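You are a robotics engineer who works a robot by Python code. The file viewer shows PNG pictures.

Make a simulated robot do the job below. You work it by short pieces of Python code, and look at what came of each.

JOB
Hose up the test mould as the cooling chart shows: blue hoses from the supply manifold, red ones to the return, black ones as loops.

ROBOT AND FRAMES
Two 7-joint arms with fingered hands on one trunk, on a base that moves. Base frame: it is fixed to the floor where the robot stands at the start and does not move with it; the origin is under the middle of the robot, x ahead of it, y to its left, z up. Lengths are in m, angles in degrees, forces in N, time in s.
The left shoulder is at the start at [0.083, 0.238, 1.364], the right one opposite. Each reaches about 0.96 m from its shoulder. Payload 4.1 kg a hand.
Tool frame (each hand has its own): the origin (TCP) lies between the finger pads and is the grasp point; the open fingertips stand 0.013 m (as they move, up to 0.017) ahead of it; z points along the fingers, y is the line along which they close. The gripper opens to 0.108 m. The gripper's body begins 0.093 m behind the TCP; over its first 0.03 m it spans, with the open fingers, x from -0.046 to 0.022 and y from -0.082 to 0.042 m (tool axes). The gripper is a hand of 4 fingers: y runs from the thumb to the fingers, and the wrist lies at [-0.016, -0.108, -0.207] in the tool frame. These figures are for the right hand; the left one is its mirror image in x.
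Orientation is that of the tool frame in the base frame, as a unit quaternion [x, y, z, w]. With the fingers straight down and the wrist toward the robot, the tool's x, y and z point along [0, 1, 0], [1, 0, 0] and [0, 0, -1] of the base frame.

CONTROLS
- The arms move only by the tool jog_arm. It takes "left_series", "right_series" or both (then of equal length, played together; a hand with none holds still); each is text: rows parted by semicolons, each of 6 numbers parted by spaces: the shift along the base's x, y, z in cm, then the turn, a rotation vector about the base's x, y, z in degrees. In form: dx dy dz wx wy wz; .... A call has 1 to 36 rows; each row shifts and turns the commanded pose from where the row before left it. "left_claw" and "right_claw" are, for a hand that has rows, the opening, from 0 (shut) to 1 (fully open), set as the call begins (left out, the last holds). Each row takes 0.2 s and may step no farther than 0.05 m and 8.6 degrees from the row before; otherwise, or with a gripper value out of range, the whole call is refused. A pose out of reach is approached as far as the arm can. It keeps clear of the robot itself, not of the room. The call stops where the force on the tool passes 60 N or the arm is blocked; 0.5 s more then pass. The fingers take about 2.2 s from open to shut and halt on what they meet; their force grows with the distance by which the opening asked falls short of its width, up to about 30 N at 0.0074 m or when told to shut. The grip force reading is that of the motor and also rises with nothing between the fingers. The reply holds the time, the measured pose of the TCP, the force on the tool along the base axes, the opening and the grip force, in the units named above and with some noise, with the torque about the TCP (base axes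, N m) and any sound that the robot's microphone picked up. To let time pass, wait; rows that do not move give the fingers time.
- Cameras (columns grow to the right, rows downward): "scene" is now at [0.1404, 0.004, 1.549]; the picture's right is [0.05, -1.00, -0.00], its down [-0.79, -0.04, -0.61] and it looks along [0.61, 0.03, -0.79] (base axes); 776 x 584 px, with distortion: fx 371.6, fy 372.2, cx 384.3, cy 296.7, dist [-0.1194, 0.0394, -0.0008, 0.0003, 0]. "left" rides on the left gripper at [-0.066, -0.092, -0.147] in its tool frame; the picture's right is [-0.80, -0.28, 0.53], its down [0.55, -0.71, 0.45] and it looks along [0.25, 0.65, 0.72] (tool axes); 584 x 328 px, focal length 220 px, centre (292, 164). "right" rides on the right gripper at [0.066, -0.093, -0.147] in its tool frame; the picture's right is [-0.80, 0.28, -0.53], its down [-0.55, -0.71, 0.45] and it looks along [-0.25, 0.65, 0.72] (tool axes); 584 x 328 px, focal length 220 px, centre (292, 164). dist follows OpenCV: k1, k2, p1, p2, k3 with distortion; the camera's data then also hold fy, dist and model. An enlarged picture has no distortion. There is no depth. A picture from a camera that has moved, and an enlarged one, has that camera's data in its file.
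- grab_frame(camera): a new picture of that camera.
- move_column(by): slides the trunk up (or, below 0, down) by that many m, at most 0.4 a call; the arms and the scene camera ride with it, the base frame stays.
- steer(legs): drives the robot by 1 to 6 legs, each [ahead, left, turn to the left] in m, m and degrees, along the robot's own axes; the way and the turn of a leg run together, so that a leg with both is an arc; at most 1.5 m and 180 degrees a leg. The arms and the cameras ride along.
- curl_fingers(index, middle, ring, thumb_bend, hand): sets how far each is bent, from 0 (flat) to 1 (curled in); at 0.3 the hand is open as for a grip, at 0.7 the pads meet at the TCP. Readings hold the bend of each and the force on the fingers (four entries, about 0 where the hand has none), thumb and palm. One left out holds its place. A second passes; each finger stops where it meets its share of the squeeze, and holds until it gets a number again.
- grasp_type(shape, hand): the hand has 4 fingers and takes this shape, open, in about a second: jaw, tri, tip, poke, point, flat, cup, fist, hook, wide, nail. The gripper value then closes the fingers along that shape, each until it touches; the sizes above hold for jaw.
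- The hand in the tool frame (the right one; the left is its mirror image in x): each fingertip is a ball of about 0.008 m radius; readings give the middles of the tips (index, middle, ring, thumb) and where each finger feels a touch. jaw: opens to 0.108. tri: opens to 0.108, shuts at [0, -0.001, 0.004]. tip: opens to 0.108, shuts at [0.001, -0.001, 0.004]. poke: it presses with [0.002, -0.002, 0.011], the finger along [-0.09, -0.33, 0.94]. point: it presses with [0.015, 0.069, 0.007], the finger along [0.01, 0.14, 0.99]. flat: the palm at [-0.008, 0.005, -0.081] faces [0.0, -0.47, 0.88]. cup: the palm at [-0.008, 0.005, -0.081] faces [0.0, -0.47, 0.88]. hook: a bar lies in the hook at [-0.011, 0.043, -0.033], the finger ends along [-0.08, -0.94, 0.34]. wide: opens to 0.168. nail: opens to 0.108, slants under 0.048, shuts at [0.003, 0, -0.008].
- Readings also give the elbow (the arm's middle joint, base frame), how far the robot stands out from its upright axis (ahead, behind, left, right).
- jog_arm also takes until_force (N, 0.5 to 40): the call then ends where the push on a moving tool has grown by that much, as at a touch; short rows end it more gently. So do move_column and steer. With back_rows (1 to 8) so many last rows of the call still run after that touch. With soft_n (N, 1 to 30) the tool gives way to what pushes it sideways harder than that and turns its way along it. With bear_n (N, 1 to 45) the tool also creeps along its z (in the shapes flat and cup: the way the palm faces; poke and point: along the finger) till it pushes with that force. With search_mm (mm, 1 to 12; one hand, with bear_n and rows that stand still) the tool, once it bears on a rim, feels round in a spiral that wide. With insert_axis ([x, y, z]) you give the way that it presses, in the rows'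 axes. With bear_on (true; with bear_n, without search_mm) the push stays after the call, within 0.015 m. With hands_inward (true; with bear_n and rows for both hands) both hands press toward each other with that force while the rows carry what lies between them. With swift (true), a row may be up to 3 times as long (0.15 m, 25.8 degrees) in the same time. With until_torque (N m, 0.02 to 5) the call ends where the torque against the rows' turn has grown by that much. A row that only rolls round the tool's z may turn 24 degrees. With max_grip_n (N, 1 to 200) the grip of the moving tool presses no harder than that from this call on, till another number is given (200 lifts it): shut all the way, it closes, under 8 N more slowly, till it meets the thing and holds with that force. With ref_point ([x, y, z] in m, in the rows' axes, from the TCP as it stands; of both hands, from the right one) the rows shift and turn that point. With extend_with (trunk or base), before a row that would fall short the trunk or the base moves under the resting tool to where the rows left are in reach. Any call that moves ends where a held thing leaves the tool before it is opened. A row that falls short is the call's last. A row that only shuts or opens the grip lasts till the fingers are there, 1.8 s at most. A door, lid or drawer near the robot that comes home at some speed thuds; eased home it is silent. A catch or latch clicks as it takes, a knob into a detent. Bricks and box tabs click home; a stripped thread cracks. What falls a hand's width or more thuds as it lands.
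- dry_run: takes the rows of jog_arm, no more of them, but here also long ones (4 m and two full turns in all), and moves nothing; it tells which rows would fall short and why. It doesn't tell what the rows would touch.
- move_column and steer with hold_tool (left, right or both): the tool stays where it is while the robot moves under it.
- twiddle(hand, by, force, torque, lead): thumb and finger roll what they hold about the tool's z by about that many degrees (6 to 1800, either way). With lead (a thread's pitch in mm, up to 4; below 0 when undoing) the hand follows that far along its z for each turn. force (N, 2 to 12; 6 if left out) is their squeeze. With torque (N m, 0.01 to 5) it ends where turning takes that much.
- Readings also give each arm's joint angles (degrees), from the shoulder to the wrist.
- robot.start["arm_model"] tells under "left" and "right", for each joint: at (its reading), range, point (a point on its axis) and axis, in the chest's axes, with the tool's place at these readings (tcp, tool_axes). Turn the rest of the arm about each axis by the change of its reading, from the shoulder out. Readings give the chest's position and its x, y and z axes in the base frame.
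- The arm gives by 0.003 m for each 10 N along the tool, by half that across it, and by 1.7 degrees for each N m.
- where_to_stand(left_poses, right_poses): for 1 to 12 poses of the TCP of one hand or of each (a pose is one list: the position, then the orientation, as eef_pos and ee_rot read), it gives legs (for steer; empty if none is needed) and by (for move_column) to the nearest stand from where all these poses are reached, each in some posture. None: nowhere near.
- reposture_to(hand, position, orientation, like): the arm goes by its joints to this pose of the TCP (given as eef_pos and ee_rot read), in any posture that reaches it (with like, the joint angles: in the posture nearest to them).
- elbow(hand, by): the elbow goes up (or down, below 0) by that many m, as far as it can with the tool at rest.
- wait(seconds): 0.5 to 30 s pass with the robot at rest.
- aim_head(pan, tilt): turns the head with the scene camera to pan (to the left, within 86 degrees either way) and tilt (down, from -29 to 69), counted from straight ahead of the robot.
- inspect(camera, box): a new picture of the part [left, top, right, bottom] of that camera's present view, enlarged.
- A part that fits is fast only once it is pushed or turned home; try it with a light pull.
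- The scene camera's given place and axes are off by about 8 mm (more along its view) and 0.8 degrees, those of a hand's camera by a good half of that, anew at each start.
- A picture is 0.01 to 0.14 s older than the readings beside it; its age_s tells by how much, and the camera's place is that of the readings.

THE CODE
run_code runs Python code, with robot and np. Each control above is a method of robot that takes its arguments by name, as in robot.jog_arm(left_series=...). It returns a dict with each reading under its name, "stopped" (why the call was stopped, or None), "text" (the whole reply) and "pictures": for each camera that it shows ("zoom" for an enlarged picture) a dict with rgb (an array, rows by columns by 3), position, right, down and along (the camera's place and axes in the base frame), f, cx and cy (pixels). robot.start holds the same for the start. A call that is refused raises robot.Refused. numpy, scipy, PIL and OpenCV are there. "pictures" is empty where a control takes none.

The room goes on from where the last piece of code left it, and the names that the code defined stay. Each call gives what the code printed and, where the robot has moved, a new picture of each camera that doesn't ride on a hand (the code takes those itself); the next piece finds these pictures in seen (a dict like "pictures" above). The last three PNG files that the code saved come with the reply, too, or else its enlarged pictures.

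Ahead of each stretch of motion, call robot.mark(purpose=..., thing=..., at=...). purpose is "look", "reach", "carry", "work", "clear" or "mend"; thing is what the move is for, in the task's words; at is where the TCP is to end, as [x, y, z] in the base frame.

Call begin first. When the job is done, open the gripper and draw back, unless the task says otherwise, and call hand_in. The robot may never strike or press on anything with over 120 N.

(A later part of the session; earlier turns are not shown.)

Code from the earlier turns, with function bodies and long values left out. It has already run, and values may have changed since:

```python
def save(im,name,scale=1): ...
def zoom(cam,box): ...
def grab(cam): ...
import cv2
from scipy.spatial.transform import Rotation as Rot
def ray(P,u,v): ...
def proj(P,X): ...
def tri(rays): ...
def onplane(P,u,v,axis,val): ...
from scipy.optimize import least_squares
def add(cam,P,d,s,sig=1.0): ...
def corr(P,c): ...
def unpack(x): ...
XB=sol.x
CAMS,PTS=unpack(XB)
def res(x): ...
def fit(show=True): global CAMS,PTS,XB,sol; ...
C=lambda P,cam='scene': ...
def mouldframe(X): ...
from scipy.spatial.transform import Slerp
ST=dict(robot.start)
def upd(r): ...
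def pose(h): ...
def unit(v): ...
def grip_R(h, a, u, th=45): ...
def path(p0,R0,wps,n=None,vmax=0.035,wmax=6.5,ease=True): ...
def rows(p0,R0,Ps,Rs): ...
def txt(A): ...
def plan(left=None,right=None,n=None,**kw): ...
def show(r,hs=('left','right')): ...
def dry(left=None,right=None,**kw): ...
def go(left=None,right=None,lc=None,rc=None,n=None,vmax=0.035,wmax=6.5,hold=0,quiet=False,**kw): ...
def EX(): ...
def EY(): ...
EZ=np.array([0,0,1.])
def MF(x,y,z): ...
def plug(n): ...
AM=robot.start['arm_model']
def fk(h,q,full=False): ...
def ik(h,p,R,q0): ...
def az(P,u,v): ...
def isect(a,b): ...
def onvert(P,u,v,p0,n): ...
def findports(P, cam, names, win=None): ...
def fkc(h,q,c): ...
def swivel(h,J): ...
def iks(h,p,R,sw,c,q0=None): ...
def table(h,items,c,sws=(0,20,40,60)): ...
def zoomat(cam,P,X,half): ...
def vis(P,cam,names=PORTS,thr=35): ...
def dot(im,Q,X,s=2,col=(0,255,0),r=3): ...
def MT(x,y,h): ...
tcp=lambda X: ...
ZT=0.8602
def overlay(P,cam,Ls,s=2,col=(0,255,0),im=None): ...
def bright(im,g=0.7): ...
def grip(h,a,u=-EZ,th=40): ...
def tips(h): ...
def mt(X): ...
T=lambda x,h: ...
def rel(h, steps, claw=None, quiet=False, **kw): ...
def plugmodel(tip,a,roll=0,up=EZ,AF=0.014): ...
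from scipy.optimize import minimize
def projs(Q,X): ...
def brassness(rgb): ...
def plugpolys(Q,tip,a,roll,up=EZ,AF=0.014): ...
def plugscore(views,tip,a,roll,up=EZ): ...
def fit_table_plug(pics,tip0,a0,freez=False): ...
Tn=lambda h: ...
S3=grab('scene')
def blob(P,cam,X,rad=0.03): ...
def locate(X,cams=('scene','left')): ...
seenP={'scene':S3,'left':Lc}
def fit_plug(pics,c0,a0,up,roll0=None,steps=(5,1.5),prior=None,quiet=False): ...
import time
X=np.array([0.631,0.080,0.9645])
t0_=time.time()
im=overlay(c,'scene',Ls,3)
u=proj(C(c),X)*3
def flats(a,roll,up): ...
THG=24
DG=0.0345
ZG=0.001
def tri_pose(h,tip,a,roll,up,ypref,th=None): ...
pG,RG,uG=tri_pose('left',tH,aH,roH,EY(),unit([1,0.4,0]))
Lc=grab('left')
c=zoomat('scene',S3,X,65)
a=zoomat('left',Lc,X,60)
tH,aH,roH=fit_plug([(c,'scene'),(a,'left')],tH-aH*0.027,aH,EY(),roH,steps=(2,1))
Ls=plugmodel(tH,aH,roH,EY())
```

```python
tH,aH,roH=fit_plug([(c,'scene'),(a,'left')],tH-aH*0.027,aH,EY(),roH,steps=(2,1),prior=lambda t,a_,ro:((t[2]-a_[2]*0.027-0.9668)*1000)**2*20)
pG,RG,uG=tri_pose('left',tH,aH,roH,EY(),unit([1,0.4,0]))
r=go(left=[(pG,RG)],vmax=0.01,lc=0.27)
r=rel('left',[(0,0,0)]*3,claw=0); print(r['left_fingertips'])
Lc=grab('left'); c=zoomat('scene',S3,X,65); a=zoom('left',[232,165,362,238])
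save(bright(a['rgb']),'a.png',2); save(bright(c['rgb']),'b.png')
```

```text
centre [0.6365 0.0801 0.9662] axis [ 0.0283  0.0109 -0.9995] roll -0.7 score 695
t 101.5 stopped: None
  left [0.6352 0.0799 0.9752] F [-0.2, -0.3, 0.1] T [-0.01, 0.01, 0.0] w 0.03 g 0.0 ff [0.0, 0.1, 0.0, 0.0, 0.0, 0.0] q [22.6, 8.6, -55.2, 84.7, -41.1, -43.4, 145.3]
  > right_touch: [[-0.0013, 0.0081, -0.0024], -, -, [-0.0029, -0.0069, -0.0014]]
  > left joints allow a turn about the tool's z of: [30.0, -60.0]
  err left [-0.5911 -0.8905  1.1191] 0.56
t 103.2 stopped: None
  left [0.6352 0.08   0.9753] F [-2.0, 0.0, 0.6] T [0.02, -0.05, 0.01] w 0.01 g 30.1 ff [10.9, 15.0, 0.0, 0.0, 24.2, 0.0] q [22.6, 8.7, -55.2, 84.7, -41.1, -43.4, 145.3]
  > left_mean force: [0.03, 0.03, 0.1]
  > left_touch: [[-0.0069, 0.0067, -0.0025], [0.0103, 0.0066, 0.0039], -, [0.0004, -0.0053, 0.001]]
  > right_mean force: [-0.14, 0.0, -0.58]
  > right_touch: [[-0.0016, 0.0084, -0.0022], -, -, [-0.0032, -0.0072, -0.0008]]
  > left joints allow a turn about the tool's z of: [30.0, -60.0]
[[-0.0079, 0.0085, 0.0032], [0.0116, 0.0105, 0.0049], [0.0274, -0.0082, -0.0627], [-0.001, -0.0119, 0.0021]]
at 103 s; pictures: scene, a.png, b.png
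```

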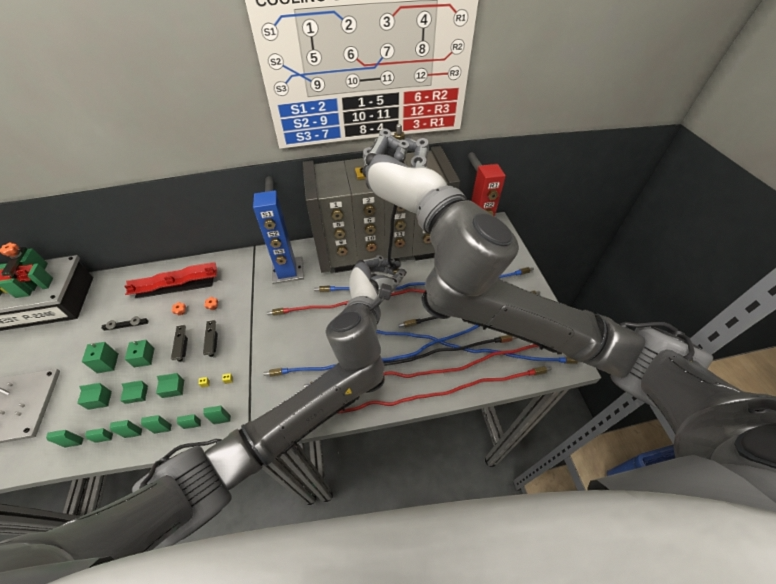

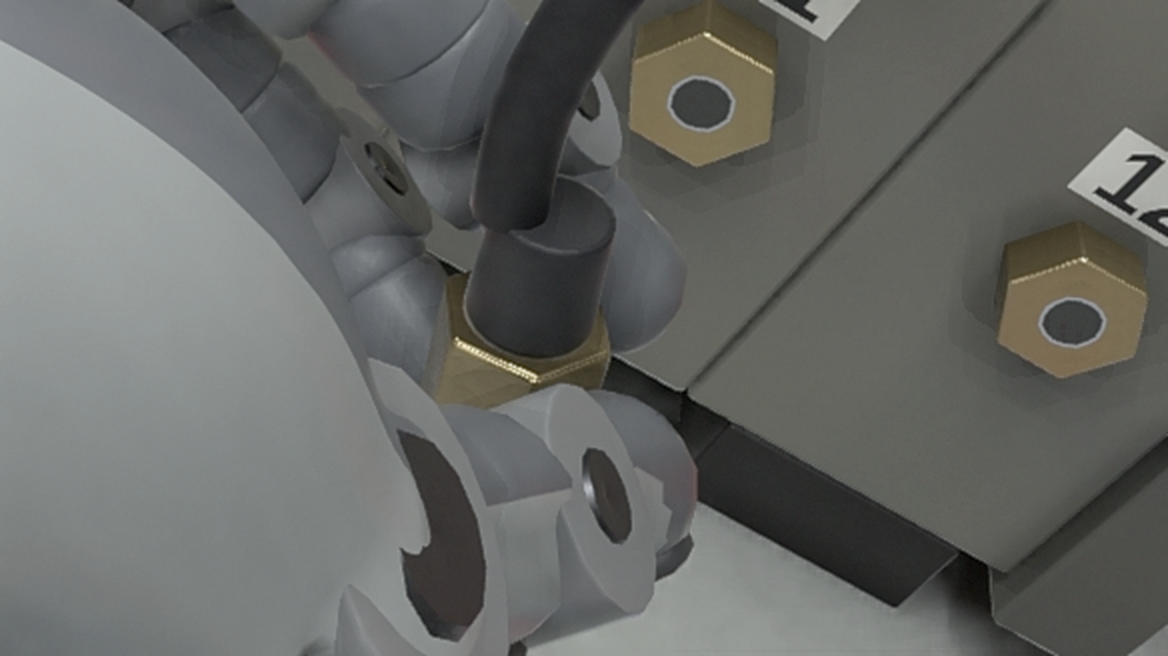

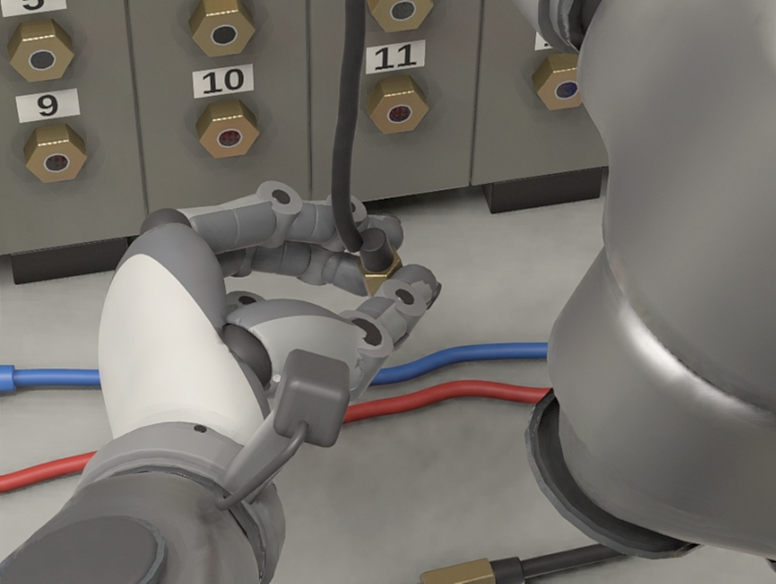

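```python
r=upd(robot.wait(seconds=0.5)); show(r,['left']); print(r['left_fingertips'])
Lc=grab('left'); c=zoomat('scene',S3,X,65); a=zoom('left',[232,165,362,238])
save(bright(a['rgb']),'a.png',2); save(bright(c['rgb']),'b.png')
```

```text
t 103.9 stopped: None
  left [0.6346 0.08   0.9753] F [0.2, 0.2, 2.7] T [0.02, 0.02, 0.02] w 0.0063 g 30.0 ff [12.2, 21.5, 0.0, 0.1, 28.1, 0.0] q [22.7, 8.7, -55.2, 84.8, -40.9, -43.5, 145.1]
  > left_mean force: [-0.01, -0.02, 2.5]
  > left_touch: [[-0.0081, 0.0045, -0.0029], [0.0073, 0.009, 0.0053], -, [0.0009, -0.0053, 0.001]]
  > right_mean force: [-0.05, -0.18, -2.97]
  > right_touch: [[-0.0008, 0.0078, -0.0022], -, -, [-0.0031, -0.0069, -0.0013]]
[[-0.0107, 0.0051, 0.0017], [0.0072, 0.0135, 0.0047], [0.0267, -0.0056, -0.0704], [-0.0007, -0.0091, 0.0023]]
at 104 s; pictures: scene, a.png, b.png
```

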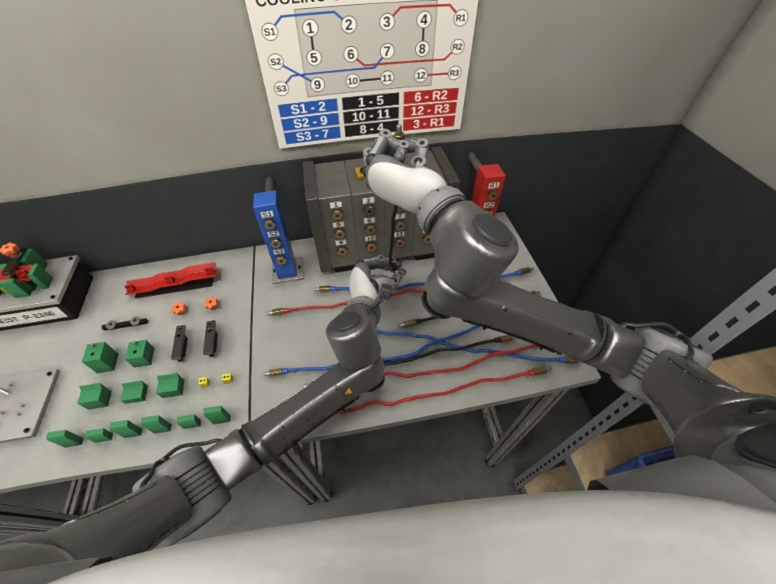

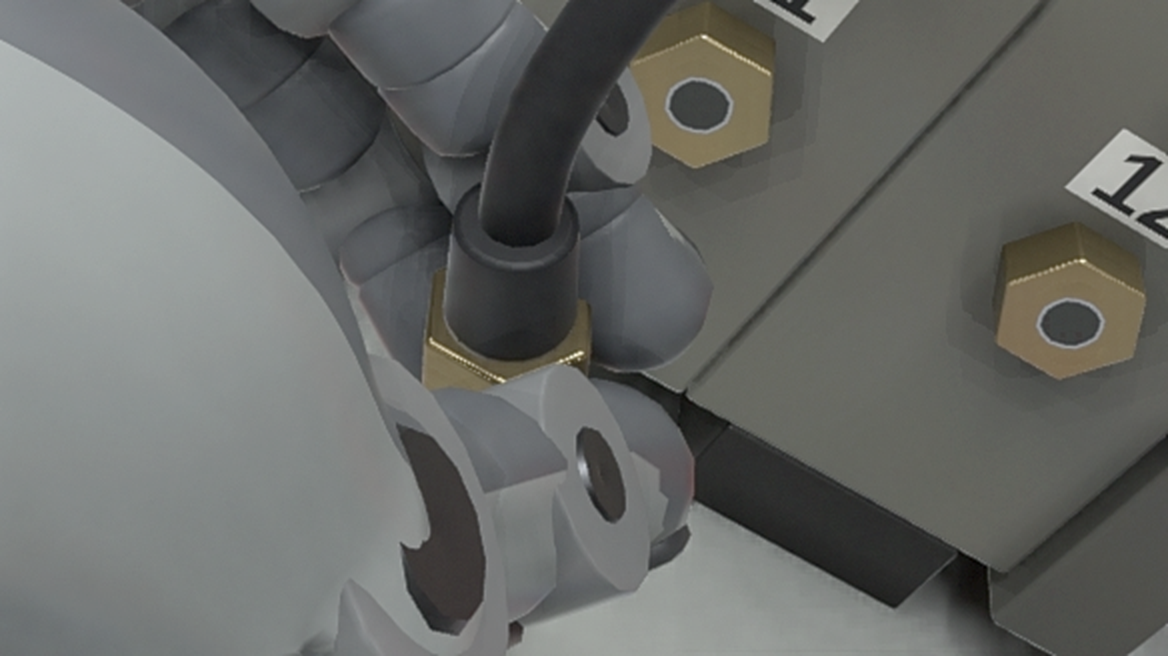

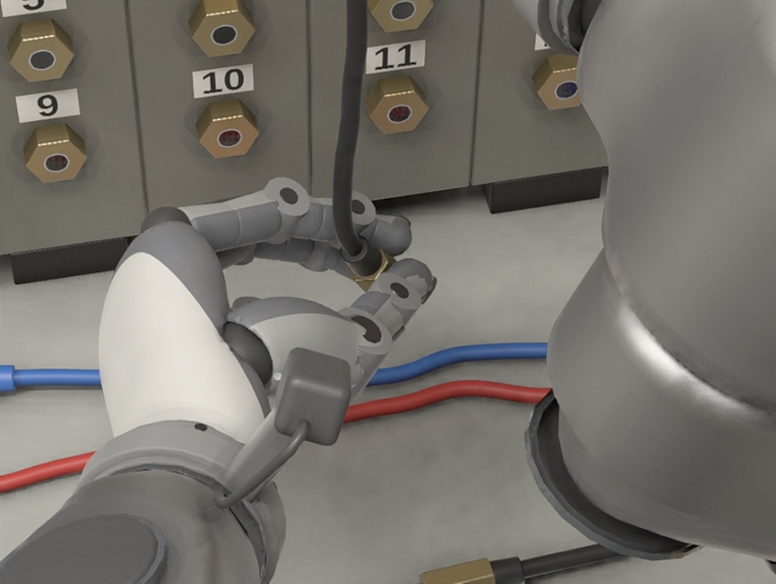

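```python
p,R=pose('right')
robot.mark(purpose='carry',thing='black hose for the loop 10-11',at=list(p+[0,-0.01,-0.025]))
r=go(right=[(p+[0,-0.01,-0.025],R)],vmax=0.015,hold=3); show(r,['left']); print(r['left_fingertips'])
Lc=grab('left'); c=zoomat('scene',S3,X,65); a2=zoom('left',[232,165,362,238])
save(bright(a2['rgb']),'a.png',2); save(bright(c['rgb']),'b.png')
```

```text
t 106.6 stopped: None
  right [0.6258 0.0743 1.2542] F [-0.4, 0.9, -0.5] T [0.03, -0.02, 0.02] w 0.0071 g 14.1 ff [11.2, 0.0, 0.1, 0.1, 11.8, 0.1] q [26.5, 37.0, -46.0, 124.9, -37.0, -44.6, -21.6]
  > left_mean force: [0.08, 0.12, 0.15]
  > left_touch: [[-0.004, 0.0051, -0.0026], [0.0098, 0.0094, 0.0046], -, [0.0009, -0.0027, 0.0004]]
  > right_mean force: [-0.26, 0.0, -0.04]
  > right_touch: [[-0.0011, 0.0082, -0.0018], -, -, [-0.0033, -0.0068, -0.0015]]
  > right joints allow a turn about the tool's z of: [30.0, -200.0]
  err right [-0.4  0.8 -1.4] 0.0
t 106.6 stopped: None
  left [0.635  0.0798 0.974 ] F [-0.1, -0.1, 0.1] T [0.02, 0.01, -0.02] w 0.0075 g 20.4 ff [8.1, 15.5, 0.0, 0.1, 18.8, 0.1] q [22.7, 8.7, -55.2, 84.7, -41.1, -43.4, 145.3]
  > left_mean force: [0.08, 0.12, 0.15]
  > left_touch: [[-0.004, 0.0051, -0.0026], [0.0098, 0.0094, 0.0046], -, [0.0009, -0.0027, 0.0004]]
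  > right_mean force: [-0.26, 0.0, -0.04]
  > right_touch: [[-0.0011, 0.0082, -0.0018], -, -, [-0.0033, -0.0068, -0.0015]]
  > right joints allow a turn about the tool's z of: [30.0, -200.0]
[[-0.0077, 0.0047, 0.0017], [0.0114, 0.0132, 0.0058], [0.0269, -0.0048, -0.0705], [-0.0016, -0.0068, 0.0012]]
at 107 s; pictures: scene, a.png, b.png
```

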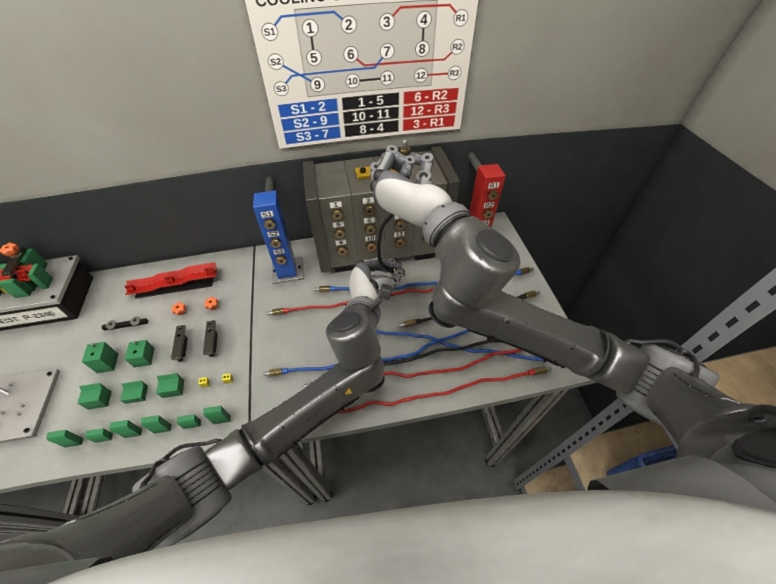

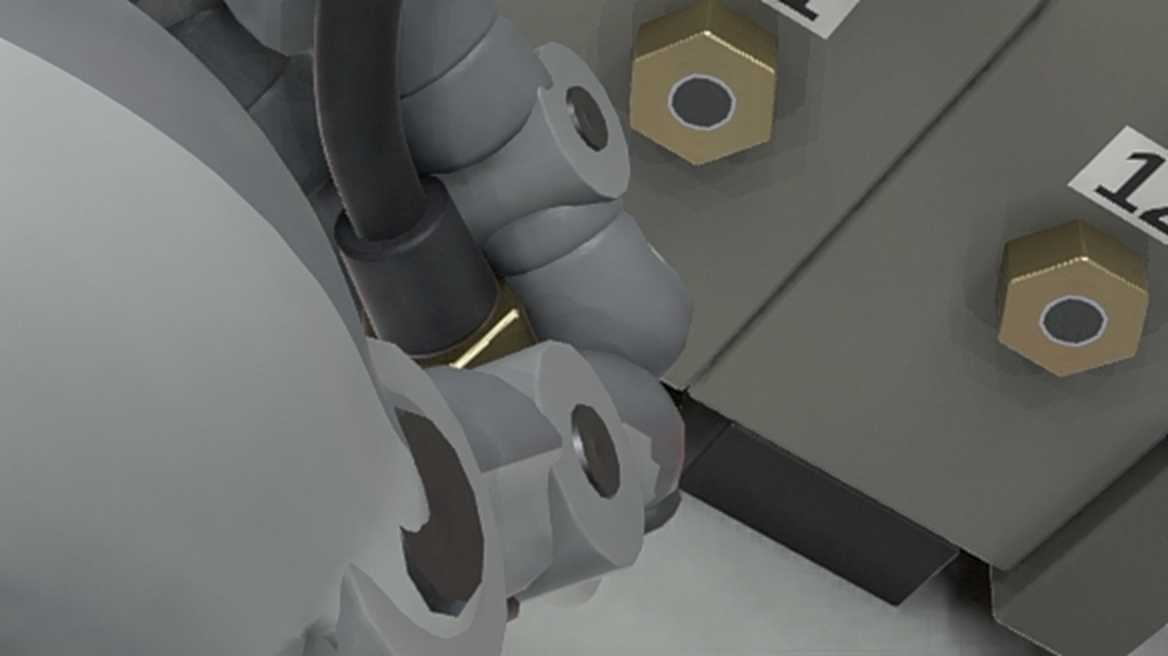

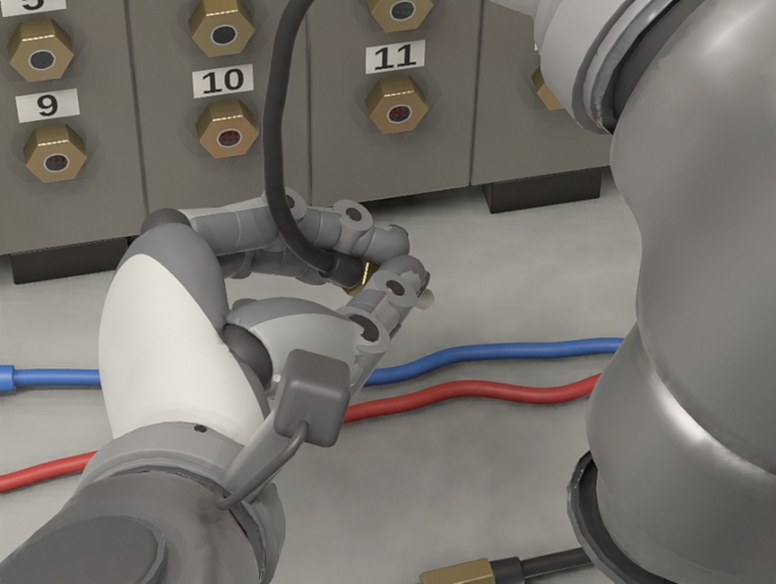

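```python
r=upd(robot.wait(seconds=1)); show(r,['left']); print(r['left_fingertips'])
c=zoomat('scene',S3,X,40); a3=zoom('left',[232,165,362,238])
save(bright(np.hstack([a2['rgb'],a3['rgb']])),'a.png',1.5); save(bright(c['rgb']),'b.png',1.3)
Rc_=grab('right'); save(Rc_['rgb'],'c.png',1.5)
```

```text
t 107.6 stopped: None
  left [0.635  0.0799 0.974 ] F [0.5, -0.3, 0.1] T [0.0, -0.02, 0.0] w 0.0075 g 20.8 ff [8.1, 15.7, 0.1, 0.0, 18.7, 0.1] q [22.7, 8.7, -55.2, 84.7, -41.0, -43.4, 145.3]
  > left_mean force: [-0.08, -0.1, 0.06]
  > left_touch: [[-0.0041, 0.0057, -0.0033], [0.0101, 0.0094, 0.0051], -, [-0.0009, -0.0021, 0.0013]]
  > right_mean force: [0.16, 0.05, -0.51]
  > right_touch: [[-0.0012, 0.0087, -0.0023], -, -, [-0.0032, -0.0075, -0.0005]]
[[-0.0077, 0.0047, 0.0017], [0.0114, 0.0132, 0.0058], [0.0269, -0.0048, -0.0705], [-0.0016, -0.0068, 0.0012]]
at 108 s; pictures: scene, a.png, b.png, c.png
```

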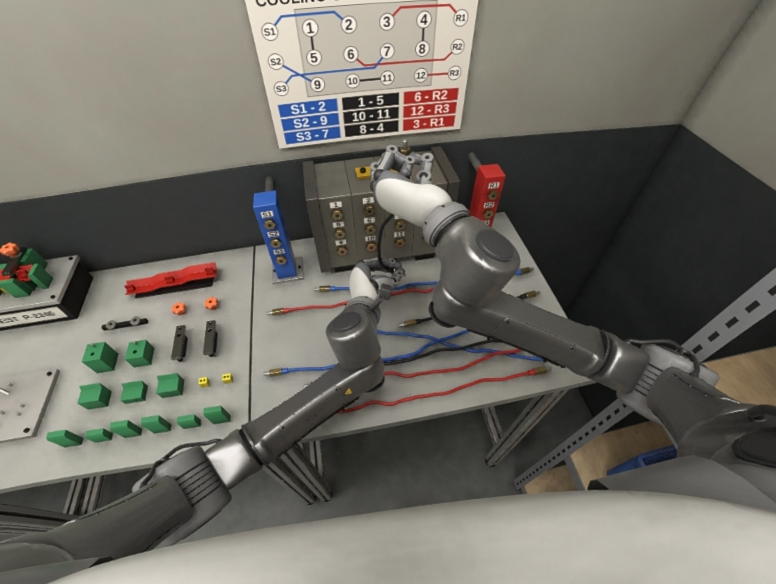

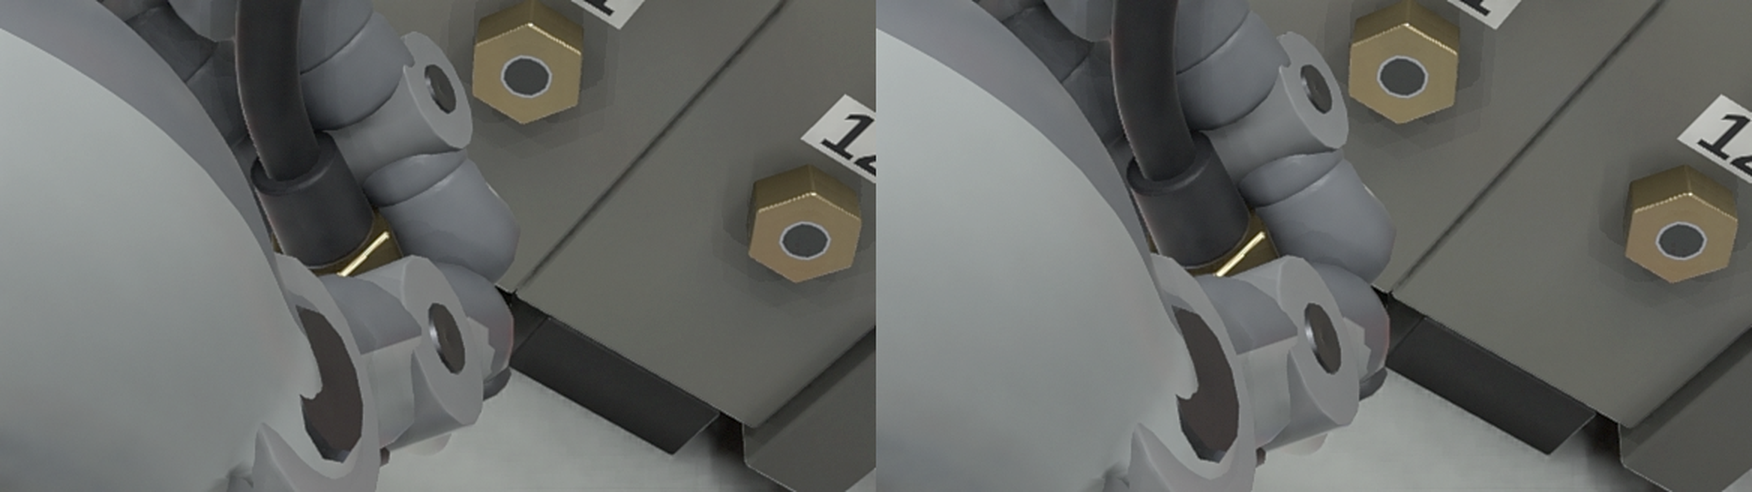

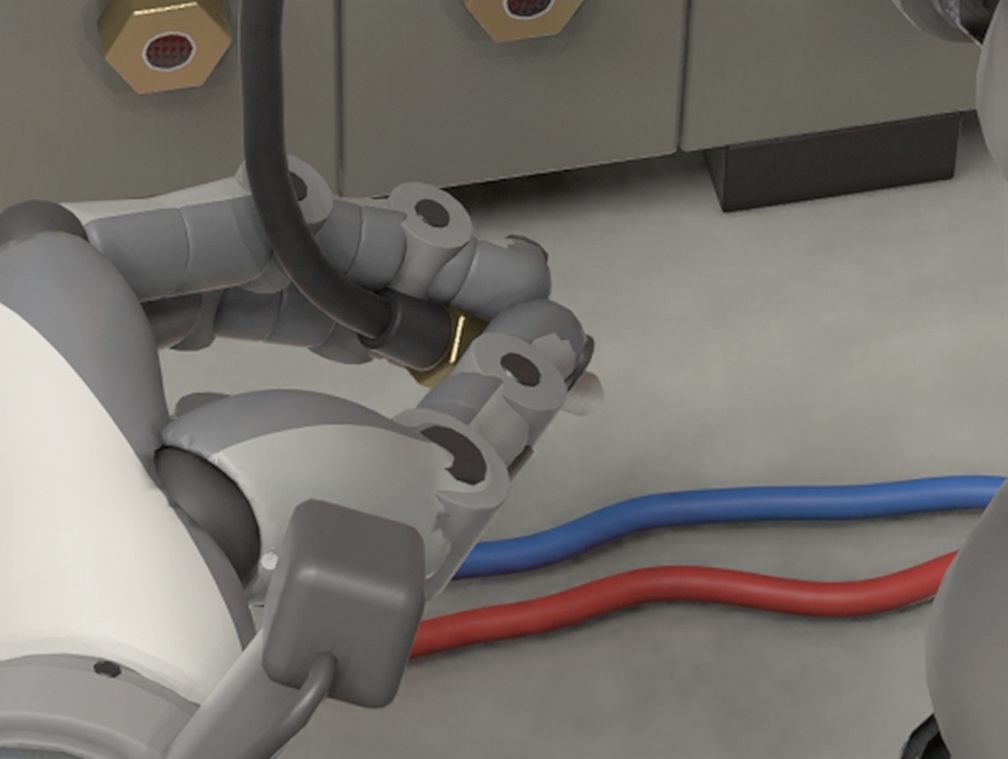

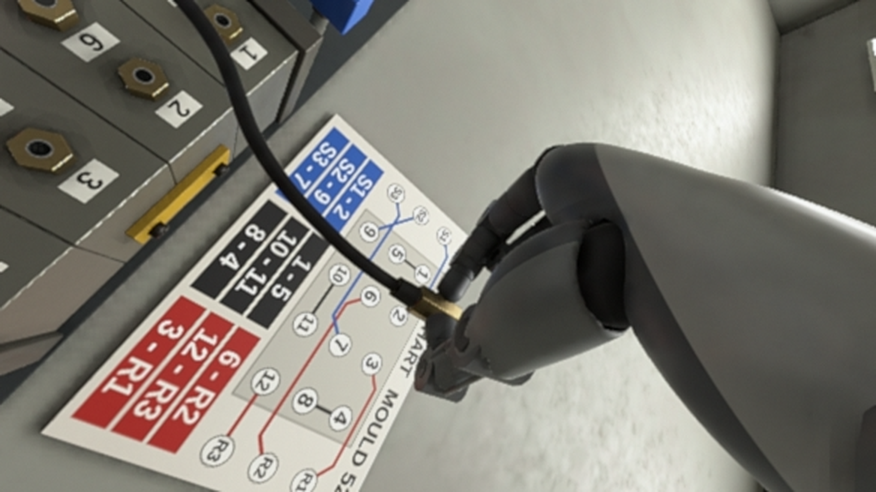

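```python
def fit_pts(h,obs,f0,a0,touch=(),sig=1.5):
    # obs: (picture, cam, distance from the tip, u, v); result in the tool frame of hand h
    p,R=pose(h); a0=unit(a0); v=unit(np.cross(a0,[0,1,0.01])); w=np.cross(a0,v)
    def mk(x): return f0+x[:3]*1e-3,unit(a0+x[3]*0.02*v+x[4]*0.02*w)
    def f(x):
        t,a=mk(x); r=[]
        for P,cam,s,u,v_ in obs:
            Q=C(P,cam); X=p+R.apply(t-a*s); mm=((X-Q['position'])@Q['along'])/Q['f']*1000
            r+=list((proj(Q,X)-[u,v_])*mm/(0.4 if cam==h else 0.8))
        for c_ in touch:
            d=np.array(c_)-t; r.append((np.linalg.norm(d-a*(d@a))-0.0068)/0.001)
        return np.array(r)
    s=least_squares(f,np.zeros(5)); t,a=mk(s.x); sd=np.sqrt(np.diag(np.linalg.inv(s.jac.T@s.jac+1e-6*np.eye(5))))
    print('tip',t,'axis',a,'theta',round(np.degrees(np.arctan2(a[2],abs(a[0]))),1),'res',s.fun.round(1),'sd',sd.round(1)); return t,a
obs=[(a3,'left',0.052,388/2,222/2),(a3,'left',0.0035,566/2,568/2),(c,'scene',0.052,380/1.3,322/1.3),(c,'scene',0.0035,582/1.3,394/1.3)]
tL,aL=fit_pts('left',obs,np.array([0.015,0,0.03]),[0.4,0,0.9],[(0.0101,0.0094,0.0051),(-0.0041,0.0057,-0.0033)])
p,R=pose('left'); Ls=plugmodel(p+R.apply(tL),R.apply(aL),0,R.apply([0,1,0]))
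save(bright(overlay(a3,'left',Ls)),'a.png'); save(bright(overlay(c,'scene',Ls,1.3)),'b.png')
```

```text
tip [ 0.017  -0.0056  0.0262] axis [ 0.3013 -0.3144  0.9002] theta 71.5 res [ 1.2 -0.5  0.6 -0.5 -0.3  0.5 -0.   0.7  0.5  3.8] sd [0.6 0.6 1.  0.6 0.9]
at 108 s; pictures: a.png, b.png
```

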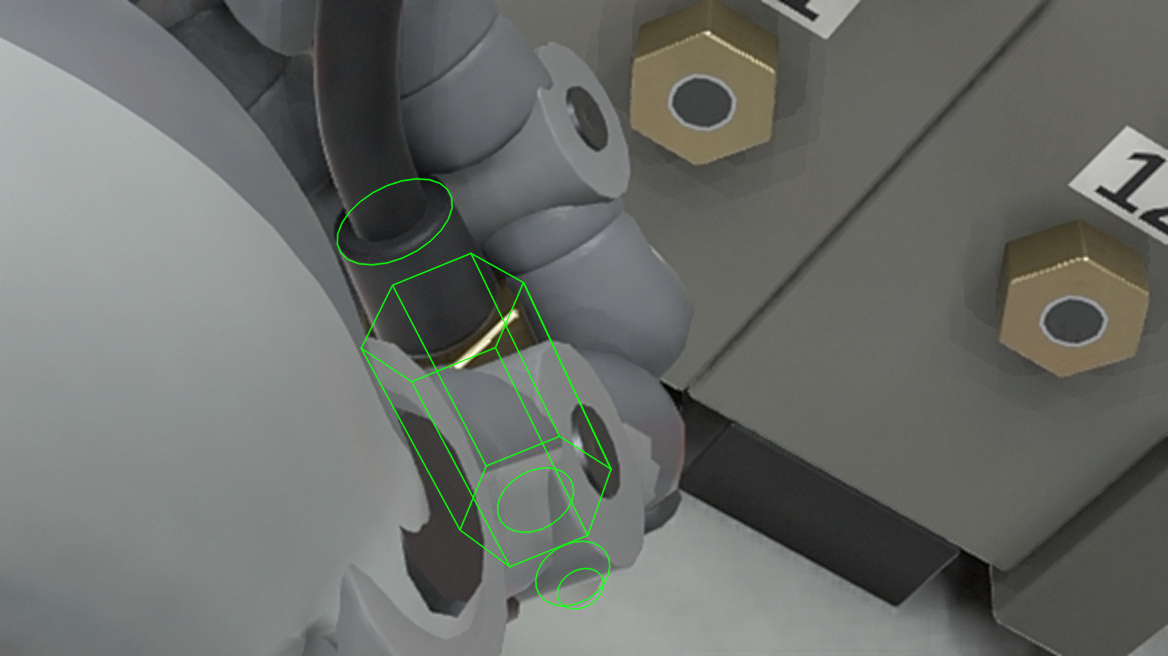

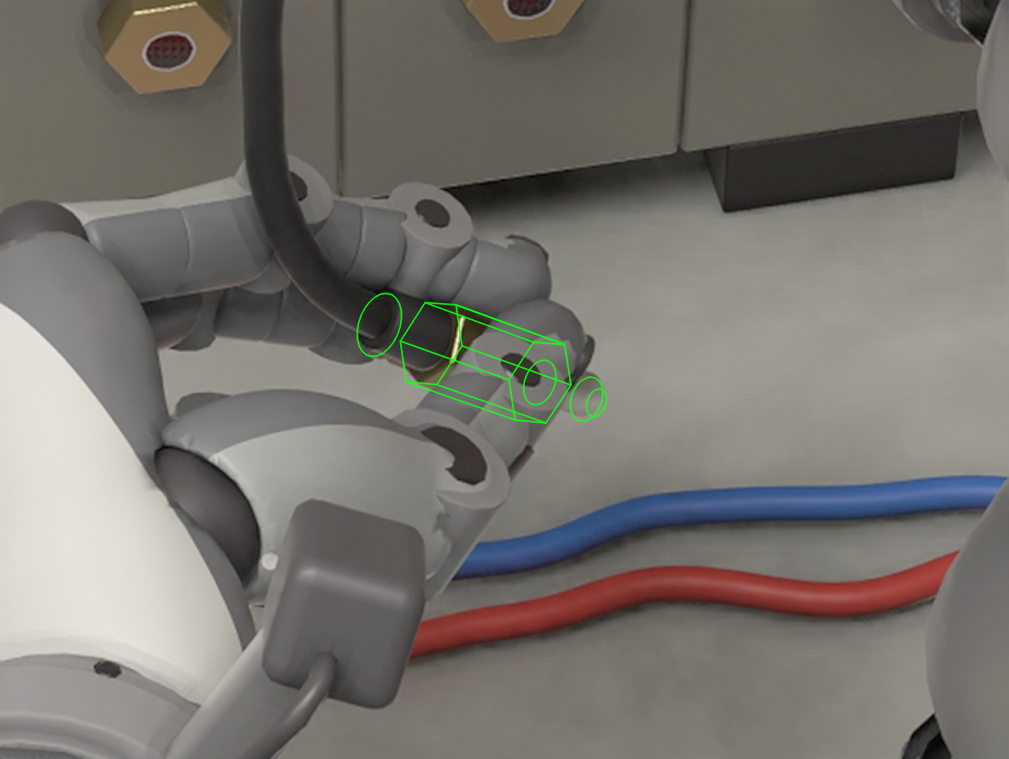

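```python
def ikstep(h,q,p,R,it=6):
    rg=np.array(AM[h]['range']); q=np.array(q,float)
    for _ in range(it):
        a,b,J=fk(h,q,True); e=np.r_[p-a,(R*b.inv()).as_rotvec()*0.3]
        if np.linalg.norm(e)<2e-4: break
        M=np.array([np.r_[np.cross(ax,a-pt),ax*0.3] for pt,ax in J]).T
        free=np.ones(7,bool)
        for _2 in range(3):
            Mf=M*free; dq=np.degrees(Mf.T@np.linalg.solve(Mf@Mf.T+1e-4*np.eye(6),e))
            bad=free&((q+dq<rg[:,0])|(q+dq>rg[:,1]))
            if not bad.any(): break
            free&=~bad
        q=np.clip(q+dq,rg[:,0],rg[:,1])
    a,b,J=fk(h,q,True)
    return q,np.linalg.norm(np.r_[p-a,(R*b.inv()).as_rotvec()*0.3]),J
HS=np.array([(0.001,0.012,0.003,.008),(0.004,0.025,-0.013,.01),(0.006,0.042,-0.036,.011),(0.009,0.04,-0.06,.01),(0.011,0.038,-0.083,.013),(-0.01,0.038,-0.038,.011),(-0.01,0.012,-0.028,.01),(-0.012,0.038,-0.088,.013),(-0.03,0.033,-0.043,.01),(-0.028,0.006,-0.035,.01),(-0.038,0.03,-0.083,.013),(0,-0.012,0.003,.009),(0,-0.03,-0.013,.012),(0,-0.045,-0.04,.015),(0.003,-0.04,-0.075,.022),(0.003,-0.035,-0.1,.022),(-0.012,0,-0.11,.038),(-0.014,-0.04,-0.13,.037),(-0.016,-0.075,-0.165,.048),(-0.016,-0.108,-0.207,.058),(-0.016,-0.135,-0.243,.058),(0.068,-0.103,-0.158,.026)])
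def spheres(h,p,R,J):
    X=HS[:,:3]*([1,1,1] if h=='right' else [-1,1,1]); P=list(p+R.apply(X)); r=list(HS[:,3])
    S,E=J[1][0],J[3][0]; f0,fa=J[4]; Wc=J[6][0]; F=f0+fa*((Wc-f0)@fa)
    for t in np.linspace(0,1,7): P.append(E+(F-E)*t); r.append(0.055 if t in (0,1) else 0.045)
    P.append(F+unit(F-Wc)*0.02); r.append(0.045)
    for t in (0.3,0.55,0.8): P.append(S+(E-S)*t); r.append(0.062)
    return np.array(P),np.array(r)
def boxd(P,lo,hi): return np.linalg.norm(np.maximum(np.maximum(lo-P,P-hi),0),axis=1)
def clear(P,r):
    d=P-XB[18:21]; M=np.c_[d@EX(),d@EY(),P[:,2]-ZT]
    o={'table':boxd(M,np.array([-0.4,-0.4,-0.1]),np.array([0.3,1.5,0]))-r,
       'mould':np.minimum(boxd(M,np.array([0,-0.12,0]),np.array([0.2,0.12,0.205])),boxd(M,np.array([0.005,-0.165,0]),np.array([0.2,0.165,0.24])))-r,
       'manif':boxd(np.c_[M[:,0],np.abs(M[:,1]),M[:,2]],np.array([0.0,0.225,0]),np.array([0.07,0.275,0.235]))-r,
       'wall':0.17-M[:,0]-r,
       'left things':boxd(M,np.array([-0.4,0.36,0]),np.array([0.2,1.5,0.05]))-r,
       'shelf':np.minimum.reduce([boxd(P,np.array([0.285,-0.4,0]),np.array([0.335,-0.348,2])),boxd(P,np.array([-1,-0.8,0.89]),np.array([0.33,-0.352,0.945])),boxd(P,np.array([-1,-0.8,1.32]),np.array([0.33,-0.352,1.37]))])-r}
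    return o
def check(left=None,right=None,n=None,verbose=False,q0=None,**kw):
    o=plan(left,right,n=n,**kw); N=len(next(iter(o.values())))
    st={h:[*pose(h),np.array(ST[h+'_joint angles'],float)] for h in ('left','right')}; worst={}; emax={'left':0,'right':0}; jm={'left':(99,0),'right':(99,0)}
    off={h:fk(h,st[h][2])[0]-st[h][0] for h in st}; dist=[]
    for i in range(N):
        S={}
        for h in st:
            if h in o: st[h][0]=st[h][0]+o[h][i,:3]/100; st[h][1]=Rot.from_rotvec(np.radians(o[h][i,3:]))*st[h][1]
            st[h][2],e,J=ikstep(h,st[h][2],st[h][0]+off[h],st[h][1]); emax[h]=max(emax[h],e); S[h]=spheres(h,st[h][0],st[h][1],J); st[h].append(J[3][0])
            rg=np.array(AM[h]['range']); m=np.minimum(st[h][2]-rg[:,0],rg[:,1]-st[h][2]); jm[h]=min(jm[h],(round(m.min()),m.argmin()+1))
            for k,d in clear(*S[h]).items():
                key=h[0]+' '+k
                if d.min()<worst.get(key,(9,))[0]: worst[key]=(d.min(),i,d.argmin())
        D=np.linalg.norm(S['left'][0][:,None]-S['right'][0][None],axis=2)-S['left'][1][:,None]-S['right'][1][None]
        if D.min()<worst.get('arms',(9,))[0]: worst['arms']=(D.min(),i,np.unravel_index(D.argmin(),D.shape))
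        dist.append(np.linalg.norm(st['left'][0]-st['right'][0]))
        if verbose: print(i,st['left'][2].round(),st['right'][2].round(),round(D.min(),3),round(dist[-1],3))
    print(N,'rows; near:',{k:(round(v[0]*1000),v[1],np.array(v[2]).tolist()) for k,v in worst.items() if v[0]<0.05},'ik err',{h:round(e*1000,1) for h,e in emax.items()},'joint margin',jm,'TCP gap max',round(max(dist),3))
    for h in o: print('  ',h,'end q',st[h][2].round(),'elbow',st[h][-1])
WR={'left':np.array([0.016,-0.108,-0.207]),'right':np.array([-0.016,-0.108,-0.207])}
def ins_pose(h,t,a,X,phi,axis=None):
    # tool pose that puts the tip t (tool frame) at X with its axis a along the port's; the wrist phi degrees outward of straight above
    ax=EX() if axis is None else unit(axis)
    w=WR[h]-t; w=unit(w-a*(w@a)); ph=np.radians(phi); wd=EZ*np.cos(ph)+EY()*np.sin(ph)*(1 if h=='left' else -1); wd=unit(wd-ax*(wd@ax))
    R=Rot.from_matrix(np.array([ax,wd,np.cross(ax,wd)]).T@np.array([a,w,np.cross(a,w)]))
    return X-R.apply(t),R
pP,RP=ins_pose('left',tL,aL,PTS['10']-EX()*0.02,45)
print(pP,RP.as_matrix())
pl,Rl=pose('left'); pr,Rr=pose('right')
Rdef=grip_R('left',EY(),-EZ,0)
aR=unit([0.75,-0.25,0.6]); RR2=grip_R('right',aR,-EZ,12)
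Wl=[((0.62,0.12,0.985),Rot.from_rotvec(EZ*np.radians(-25))*Rdef),((0.65,0.125,0.965),Slerp([0,1],Rot.concatenate([Rot.from_rotvec(EZ*np.radians(-25))*Rdef,RP]))(0.6)),(pP,RP)]
Wr=[((0.63,-0.03,1.13),Slerp([0,1],Rot.concatenate([Rr,RR2]))(0.4)),(MT(-0.07,-0.09,0.16),RR2)]
check(Wl,Wr,verbose=True)
```

```text
[0.6949 0.13   0.9344] [[ 0.3208 -0.2741  0.9066]
 [-0.4241 -0.8975 -0.1212]
 [ 0.8469 -0.3456 -0.4042]]
0 [ 24.  10. -56.  87. -37. -45. 141.] [ 26.  38. -46. 125. -36. -45. -21.] 0.042 0.276
1 [ 26.  13. -59.  90. -31. -47. 135.] [ 25.  39. -45. 125. -35. -44. -21.] 0.041 0.267
2 [ 29.  16. -61.  93. -25. -49. 129.] [ 24.  40. -44. 126. -34. -43. -20.] 0.043 0.259
3 [ 32.  19. -63.  95. -19. -52. 124.] [ 23.  41. -44. 126. -34. -42. -19.] 0.045 0.253
4 [ 35.  21. -66.  97. -14. -53. 120.] [ 22.  42. -43. 126. -33. -41. -18.] 0.049 0.247
5 [ 38.  23. -68.  99.  -9. -55. 115.] [ 21.  43. -42. 126. -32. -41. -18.] 0.053 0.242
6 [ 41.  25. -70. 100.  -4. -57. 111.] [ 20.  44. -42. 126. -31. -40. -17.] 0.054 0.239
7 [ 45.  26. -72. 101.   1. -58. 107.] [ 19.  45. -41. 125. -30. -39. -17.] 0.052 0.235
8 [ 48.  27. -74. 102.   6. -60. 102.] [ 18.  46. -41. 125. -29. -38. -16.] 0.051 0.233
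9 [ 51.  28. -76. 102.  11. -61.  98.] [ 17.  46. -40. 125. -29. -38. -15.] 0.05 0.23
10 [ 55.  28. -78. 102.  15. -62.  94.] [ 17.  47. -40. 125. -28. -37. -15.] 0.048 0.228
11 [ 58.  28. -80. 102.  19. -63.  90.] [ 16.  48. -40. 124. -27. -37. -14.] 0.046 0.226
12 [ 61.  28. -81. 101.  24. -64.  86.] [ 16.  48. -40. 124. -26. -36. -14.] 0.044 0.224
13 [ 64.  27. -83. 101.  28. -65.  81.] [ 16.  49. -40. 124. -25. -36. -14.] 0.041 0.221
14 [ 66.  27. -85. 100.  30. -66.  77.] [ 15.  49. -40. 124. -24. -36. -13.] 0.04 0.218
15 [ 67.  27. -87. 100.  28. -65.  74.] [ 15.  49. -40. 123. -23. -36. -13.] 0.049 0.215
16 [ 68.  27. -89. 101.  26. -64.  71.] [ 15.  49. -41. 123. -22. -36. -13.] 0.058 0.212
17 [ 69.  27. -91. 101.  24. -62.  69.] [ 16.  50. -41. 123. -21. -37. -13.] 0.055 0.208
18 [ 69.  27. -93. 101.  21. -61.  66.] [ 16.  50. -42. 123. -19. -37. -12.] 0.05 0.204
19 [ 70.  27. -94. 100.  19. -59.  63.] [ 17.  50. -43. 123. -17. -38. -12.] 0.046 0.201
20 [ 70.  27. -96. 100.  16. -57.  60.] [ 18.  51. -43. 122. -15. -39. -12.] 0.043 0.198
21 [ 71.  27. -98.  99.  13. -55.  58.] [ 18.  51. -44. 122. -14. -39. -12.] 0.039 0.195
22 [  71.   28. -100.   99.   11.  -53.   55.] [ 19.  51. -45. 121. -12. -39. -12.] 0.037 0.193
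23 [  72.   28. -102.   98.    8.  -51.   52.] [ 20.  51. -45. 121. -10. -40. -11.] 0.035 0.19
24 [  72.   28. -103.   97.    5.  -49.   50.] [ 21.  51. -46. 120.  -7. -40. -11.] 0.034 0.187
25 [  73.   28. -105.   96.    2.  -46.   48.] [ 22.  51. -47. 120.  -5. -41. -11.] 0.035 0.184
26 [  73.   28. -106.   95.   -1.  -44.   45.] [ 23.  52. -47. 119.  -3. -41. -11.] 0.036 0.181
27 [  73.   28. -108.   93.   -5.  -41.   43.] [ 24.  51. -48. 118.  -1. -41. -11.] 0.038 0.178
28 [  73.   28. -109.   92.   -8.  -38.   41.] [ 26.  51. -49. 117.   1. -41. -11.] 0.042 0.175
29 [  73.   28. -110.   89.  -12.  -35.   39.] [ 27.  51. -50. 116.   3. -42. -11.] 0.044 0.172
30 [  72.   28. -110.   87.  -16.  -32.   38.] [ 28.  51. -50. 115.   6. -42. -11.] 0.046 0.169
31 [  72.   28. -110.   84.  -20.  -28.   36.] [ 29.  50. -51. 114.   8. -42. -11.] 0.048 0.166
32 [  71.   28. -110.   81.  -25.  -24.   34.] [ 31.  50. -52. 113.  10. -42. -11.] 0.052 0.163
33 [  70.   28. -109.   79.  -30.  -21.   33.] [ 32.  50. -53. 112.  12. -43. -11.] 0.056 0.16
34 [  69.   28. -108.   77.  -32.  -19.   32.] [ 32.  49. -53. 111.  13. -43. -11.] 0.057 0.158
35 rows; near: {'l mould': (35, 34, 11), 'r shelf': (-8, 32, 22), 'arms': (34, 24, [16, 4])} ik err {'left': np.float64(0.0), 'right': np.float64(0.2)} joint margin {'left': (31, np.int64(7)), 'right': (18, np.int64(4))} TCP gap max 0.276
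   left end q [  69.   28. -108.   77.  -32.  -19.   32.] elbow [0.4358 0.5097 1.2496]
   right end q [ 32.  49. -53. 111.  13. -43. -11.] elbow [ 0.2701 -0.3026  1.1553]
at 108 s; pictures: none, as the robot has not moved
```

```python
def with_swivel(h,sw):
    p,R,J=fk(h,ST[h+'_joint angles'],True); q,e,J2=iks(h,p,R,sw,np.array(ST['chest position']),ST[h+'_joint angles']); print(h,'swivel',round(swivel(h,J)),'->',sw,'elbow',J[3][0],J2[3][0],q.round()); return q
def check2(left=None,right=None,sw={},**kw):
    old={h:ST[h+'_joint angles'] for h in sw}
    for h in sw: ST[h+'_joint angles']=with_swivel(h,sw[h])
    try: check(left,right,**kw)
    finally:
        for h in sw: ST[h+'_joint angles']=old[h]
for aR,u in ((unit([0.65,-0.45,0.6]),-EZ),(unit([0.75,-0.25,0.6]),unit([0,-0.35,-1]))):
    RR2=grip_R('right',aR,u,12)
    Wr=[((0.63,-0.03,1.13),Slerp([0,1],Rot.concatenate([Rr,RR2]))(0.4)),(MT(-0.07,-0.095,0.16),RR2)]
    check(Wl,Wr); check2(Wl,Wr,{'right':25})
```

```text
35 rows; near: {'l mould': (35, 34, 11), 'r shelf': (44, 3, 22), 'arms': (24, 23, [16, 4])} ik err {'left': np.float64(0.0), 'right': np.float64(0.2)} joint margin {'left': (31, np.int64(7)), 'right': (19, np.int64(4))} TCP gap max 0.276
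   left end q [  69.   28. -108.   77.  -32.  -19.   32.] elbow [0.4358 0.5097 1.2496]
   right end q [ 27.  36. -43. 110.   1. -61.  -9.] elbow [ 0.2597 -0.2391  1.0884]
right swivel 47 -> 25 elbow [ 0.256  -0.2452  1.0902] [ 0.2081 -0.1553  1.0204] [ 17.  20. -33. 127. -23. -39. -52.]
35 rows; near: {'l mould': (35, 34, 11), 'arms': (24, 23, [16, 4])} ik err {'left': np.float64(0.0), 'right': np.float64(0.2)} joint margin {'left': (31, np.int64(7)), 'right': (16, np.int64(4))} TCP gap max 0.276
   left end q [  69.   28. -108.   77.  -32.  -19.   32.] elbow [0.4358 0.5097 1.2496]
   right end q [ 19.  17. -24. 110.   0. -64. -35.] elbow [ 0.2213 -0.1367  1.0206]
35 rows; near: {'l mould': (35, 34, 11), 'r mould': (46, 34, 8), 'r shelf': (26, 24, 22), 'arms': (16, 24, [16, 4])} ik err {'left': np.float64(0.0), 'right': np.float64(0.2)} joint margin {'left': (31, np.int64(7)), 'right': (18, np.int64(4))} TCP gap max 0.275
   left end q [  69.   28. -108.   77.  -32.  -19.   32.] elbow [0.4358 0.5097 1.2496]
   right end q [ 34.  36. -49. 109.   8. -73. -19.] elbow [ 0.3002 -0.2305  1.1139]
right swivel 47 -> 25 elbow [ 0.256  -0.2452  1.0902] [ 0.2081 -0.1553  1.0204] [ 17.  20. -33. 127. -23. -39. -52.]
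35 rows; near: {'l mould': (35, 34, 11), 'r mould': (46, 34, 8), 'arms': (16, 24, [16, 4])} ik err {'left': np.float64(0.0), 'right': np.float64(0.2)} joint margin {'left': (31, np.int64(7)), 'right': (16, np.int64(4))} TCP gap max 0.275
   left end q [  69.   28. -108.   77.  -32.  -19.   32.] elbow [0.4358 0.5097 1.2496]
   right end q [ 25.  19. -30. 107.   1. -77. -42.] elbow [ 0.2595 -0.1407  1.0412]
at 108 s; pictures: none, as the robot has not moved
```

```python
RR2=grip_R('right',unit([0.65,-0.45,0.6]),-EZ,12)
Wr=[((0.63,-0.01,1.16),Slerp([0,1],Rot.concatenate([Rr,RR2]))(0.25),0.05),((0.65,-0.035,1.10),Slerp([0,1],Rot.concatenate([Rr,RR2]))(0.6)),(MT(-0.07,-0.095,0.16),RR2)]
check(Wl,Wr,wmax=7.5)
robot.mark(purpose='carry',thing='black hose plug to port 10',at=list(pP))
r=go(Wl,Wr,wmax=7.5,hold=2); print(r['left_fingertips'],r['right_elbow'],r['left_elbow'])
S3=grab('scene');Lc=grab('left');Rc_=grab('right')
c=zoomat('scene',S3,PTS['10']-EX()*0.03,65); a=zoom('left',[232,175,362,248]); b=zoom('right',[222,170,342,237])
save(bright(a['rgb']),'a.png',2); save(bright(c['rgb']),'b.png',1.3); save(bright(np.vstack([Rc_['rgb'],b['rgb']])),'c.png',1.3)
```

```text
31 rows; near: {'l mould': (35, 30, 11), 'r shelf': (38, 23, 22), 'arms': (27, 12, [21, 16])} ik err {'left': np.float64(0.0), 'right': np.float64(0.2)} joint margin {'left': (31, np.int64(7)), 'right': (19, np.int64(4))} TCP gap max 0.274
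   left end q [  69.   28. -108.   77.  -32.  -19.   32.] elbow [0.4358 0.5097 1.2496]
   right end q [ 27.  36. -44. 110.   1. -61.  -8.] elbow [ 0.2608 -0.241   1.0904]
t 114.7 stopped: None
  left [0.6961 0.1306 0.9344] F [0.4, -0.1, 0.5] T [-0.01, 0.01, 0.05] w 0.0001 g 30.4 ff [0.0, 21.7, 0.0, 0.0, 32.4, 0.0] q [69.3, 28.1, -107.9, 77.4, -32.2, -19.1, 32.0]
  right [ 0.6821 -0.0059  1.0222] F [-0.1, -0.8, -1.0] T [0.01, -0.01, 0.01] w 0.0071 g 13.9 ff [11.4, 0.0, 0.0, 0.1, 12.4, 0.1] q [27.1, 36.4, -44.0, 110.4, 0.8, -60.4, -8.1]
  > left_mean force: [0.74, -0.37, -0.32]
  > left_touch: [-, [0.0082, 0.0112, 0.0073], -, [-0.002, -0.0013, 0.0033]]
  > right_mean force: [0.07, 0.12, -0.47]
  > right_touch: [[-0.0015, 0.0088, -0.0018], -, -, [-0.0031, -0.0068, -0.0015]]
  > left joints allow a turn about the tool's z of: [40.0, -30.0]
  > right joints allow a turn about the tool's z of: [90.0, -190.0]
  err left [1.2378 0.563  0.014 ] 0.28
  err right [0.5358 1.542  2.    ] 0.22
[[-0.0099, 0.0005, 0.0028], [0.0099, 0.0153, 0.0079], [0.0269, -0.0048, -0.0705], [-0.0025, -0.0054, 0.0019]] [0.2579, -0.2411, 1.0897] [0.4359, 0.5108, 1.2456]
at 115 s; pictures: scene, a.png, b.png, c.png
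```

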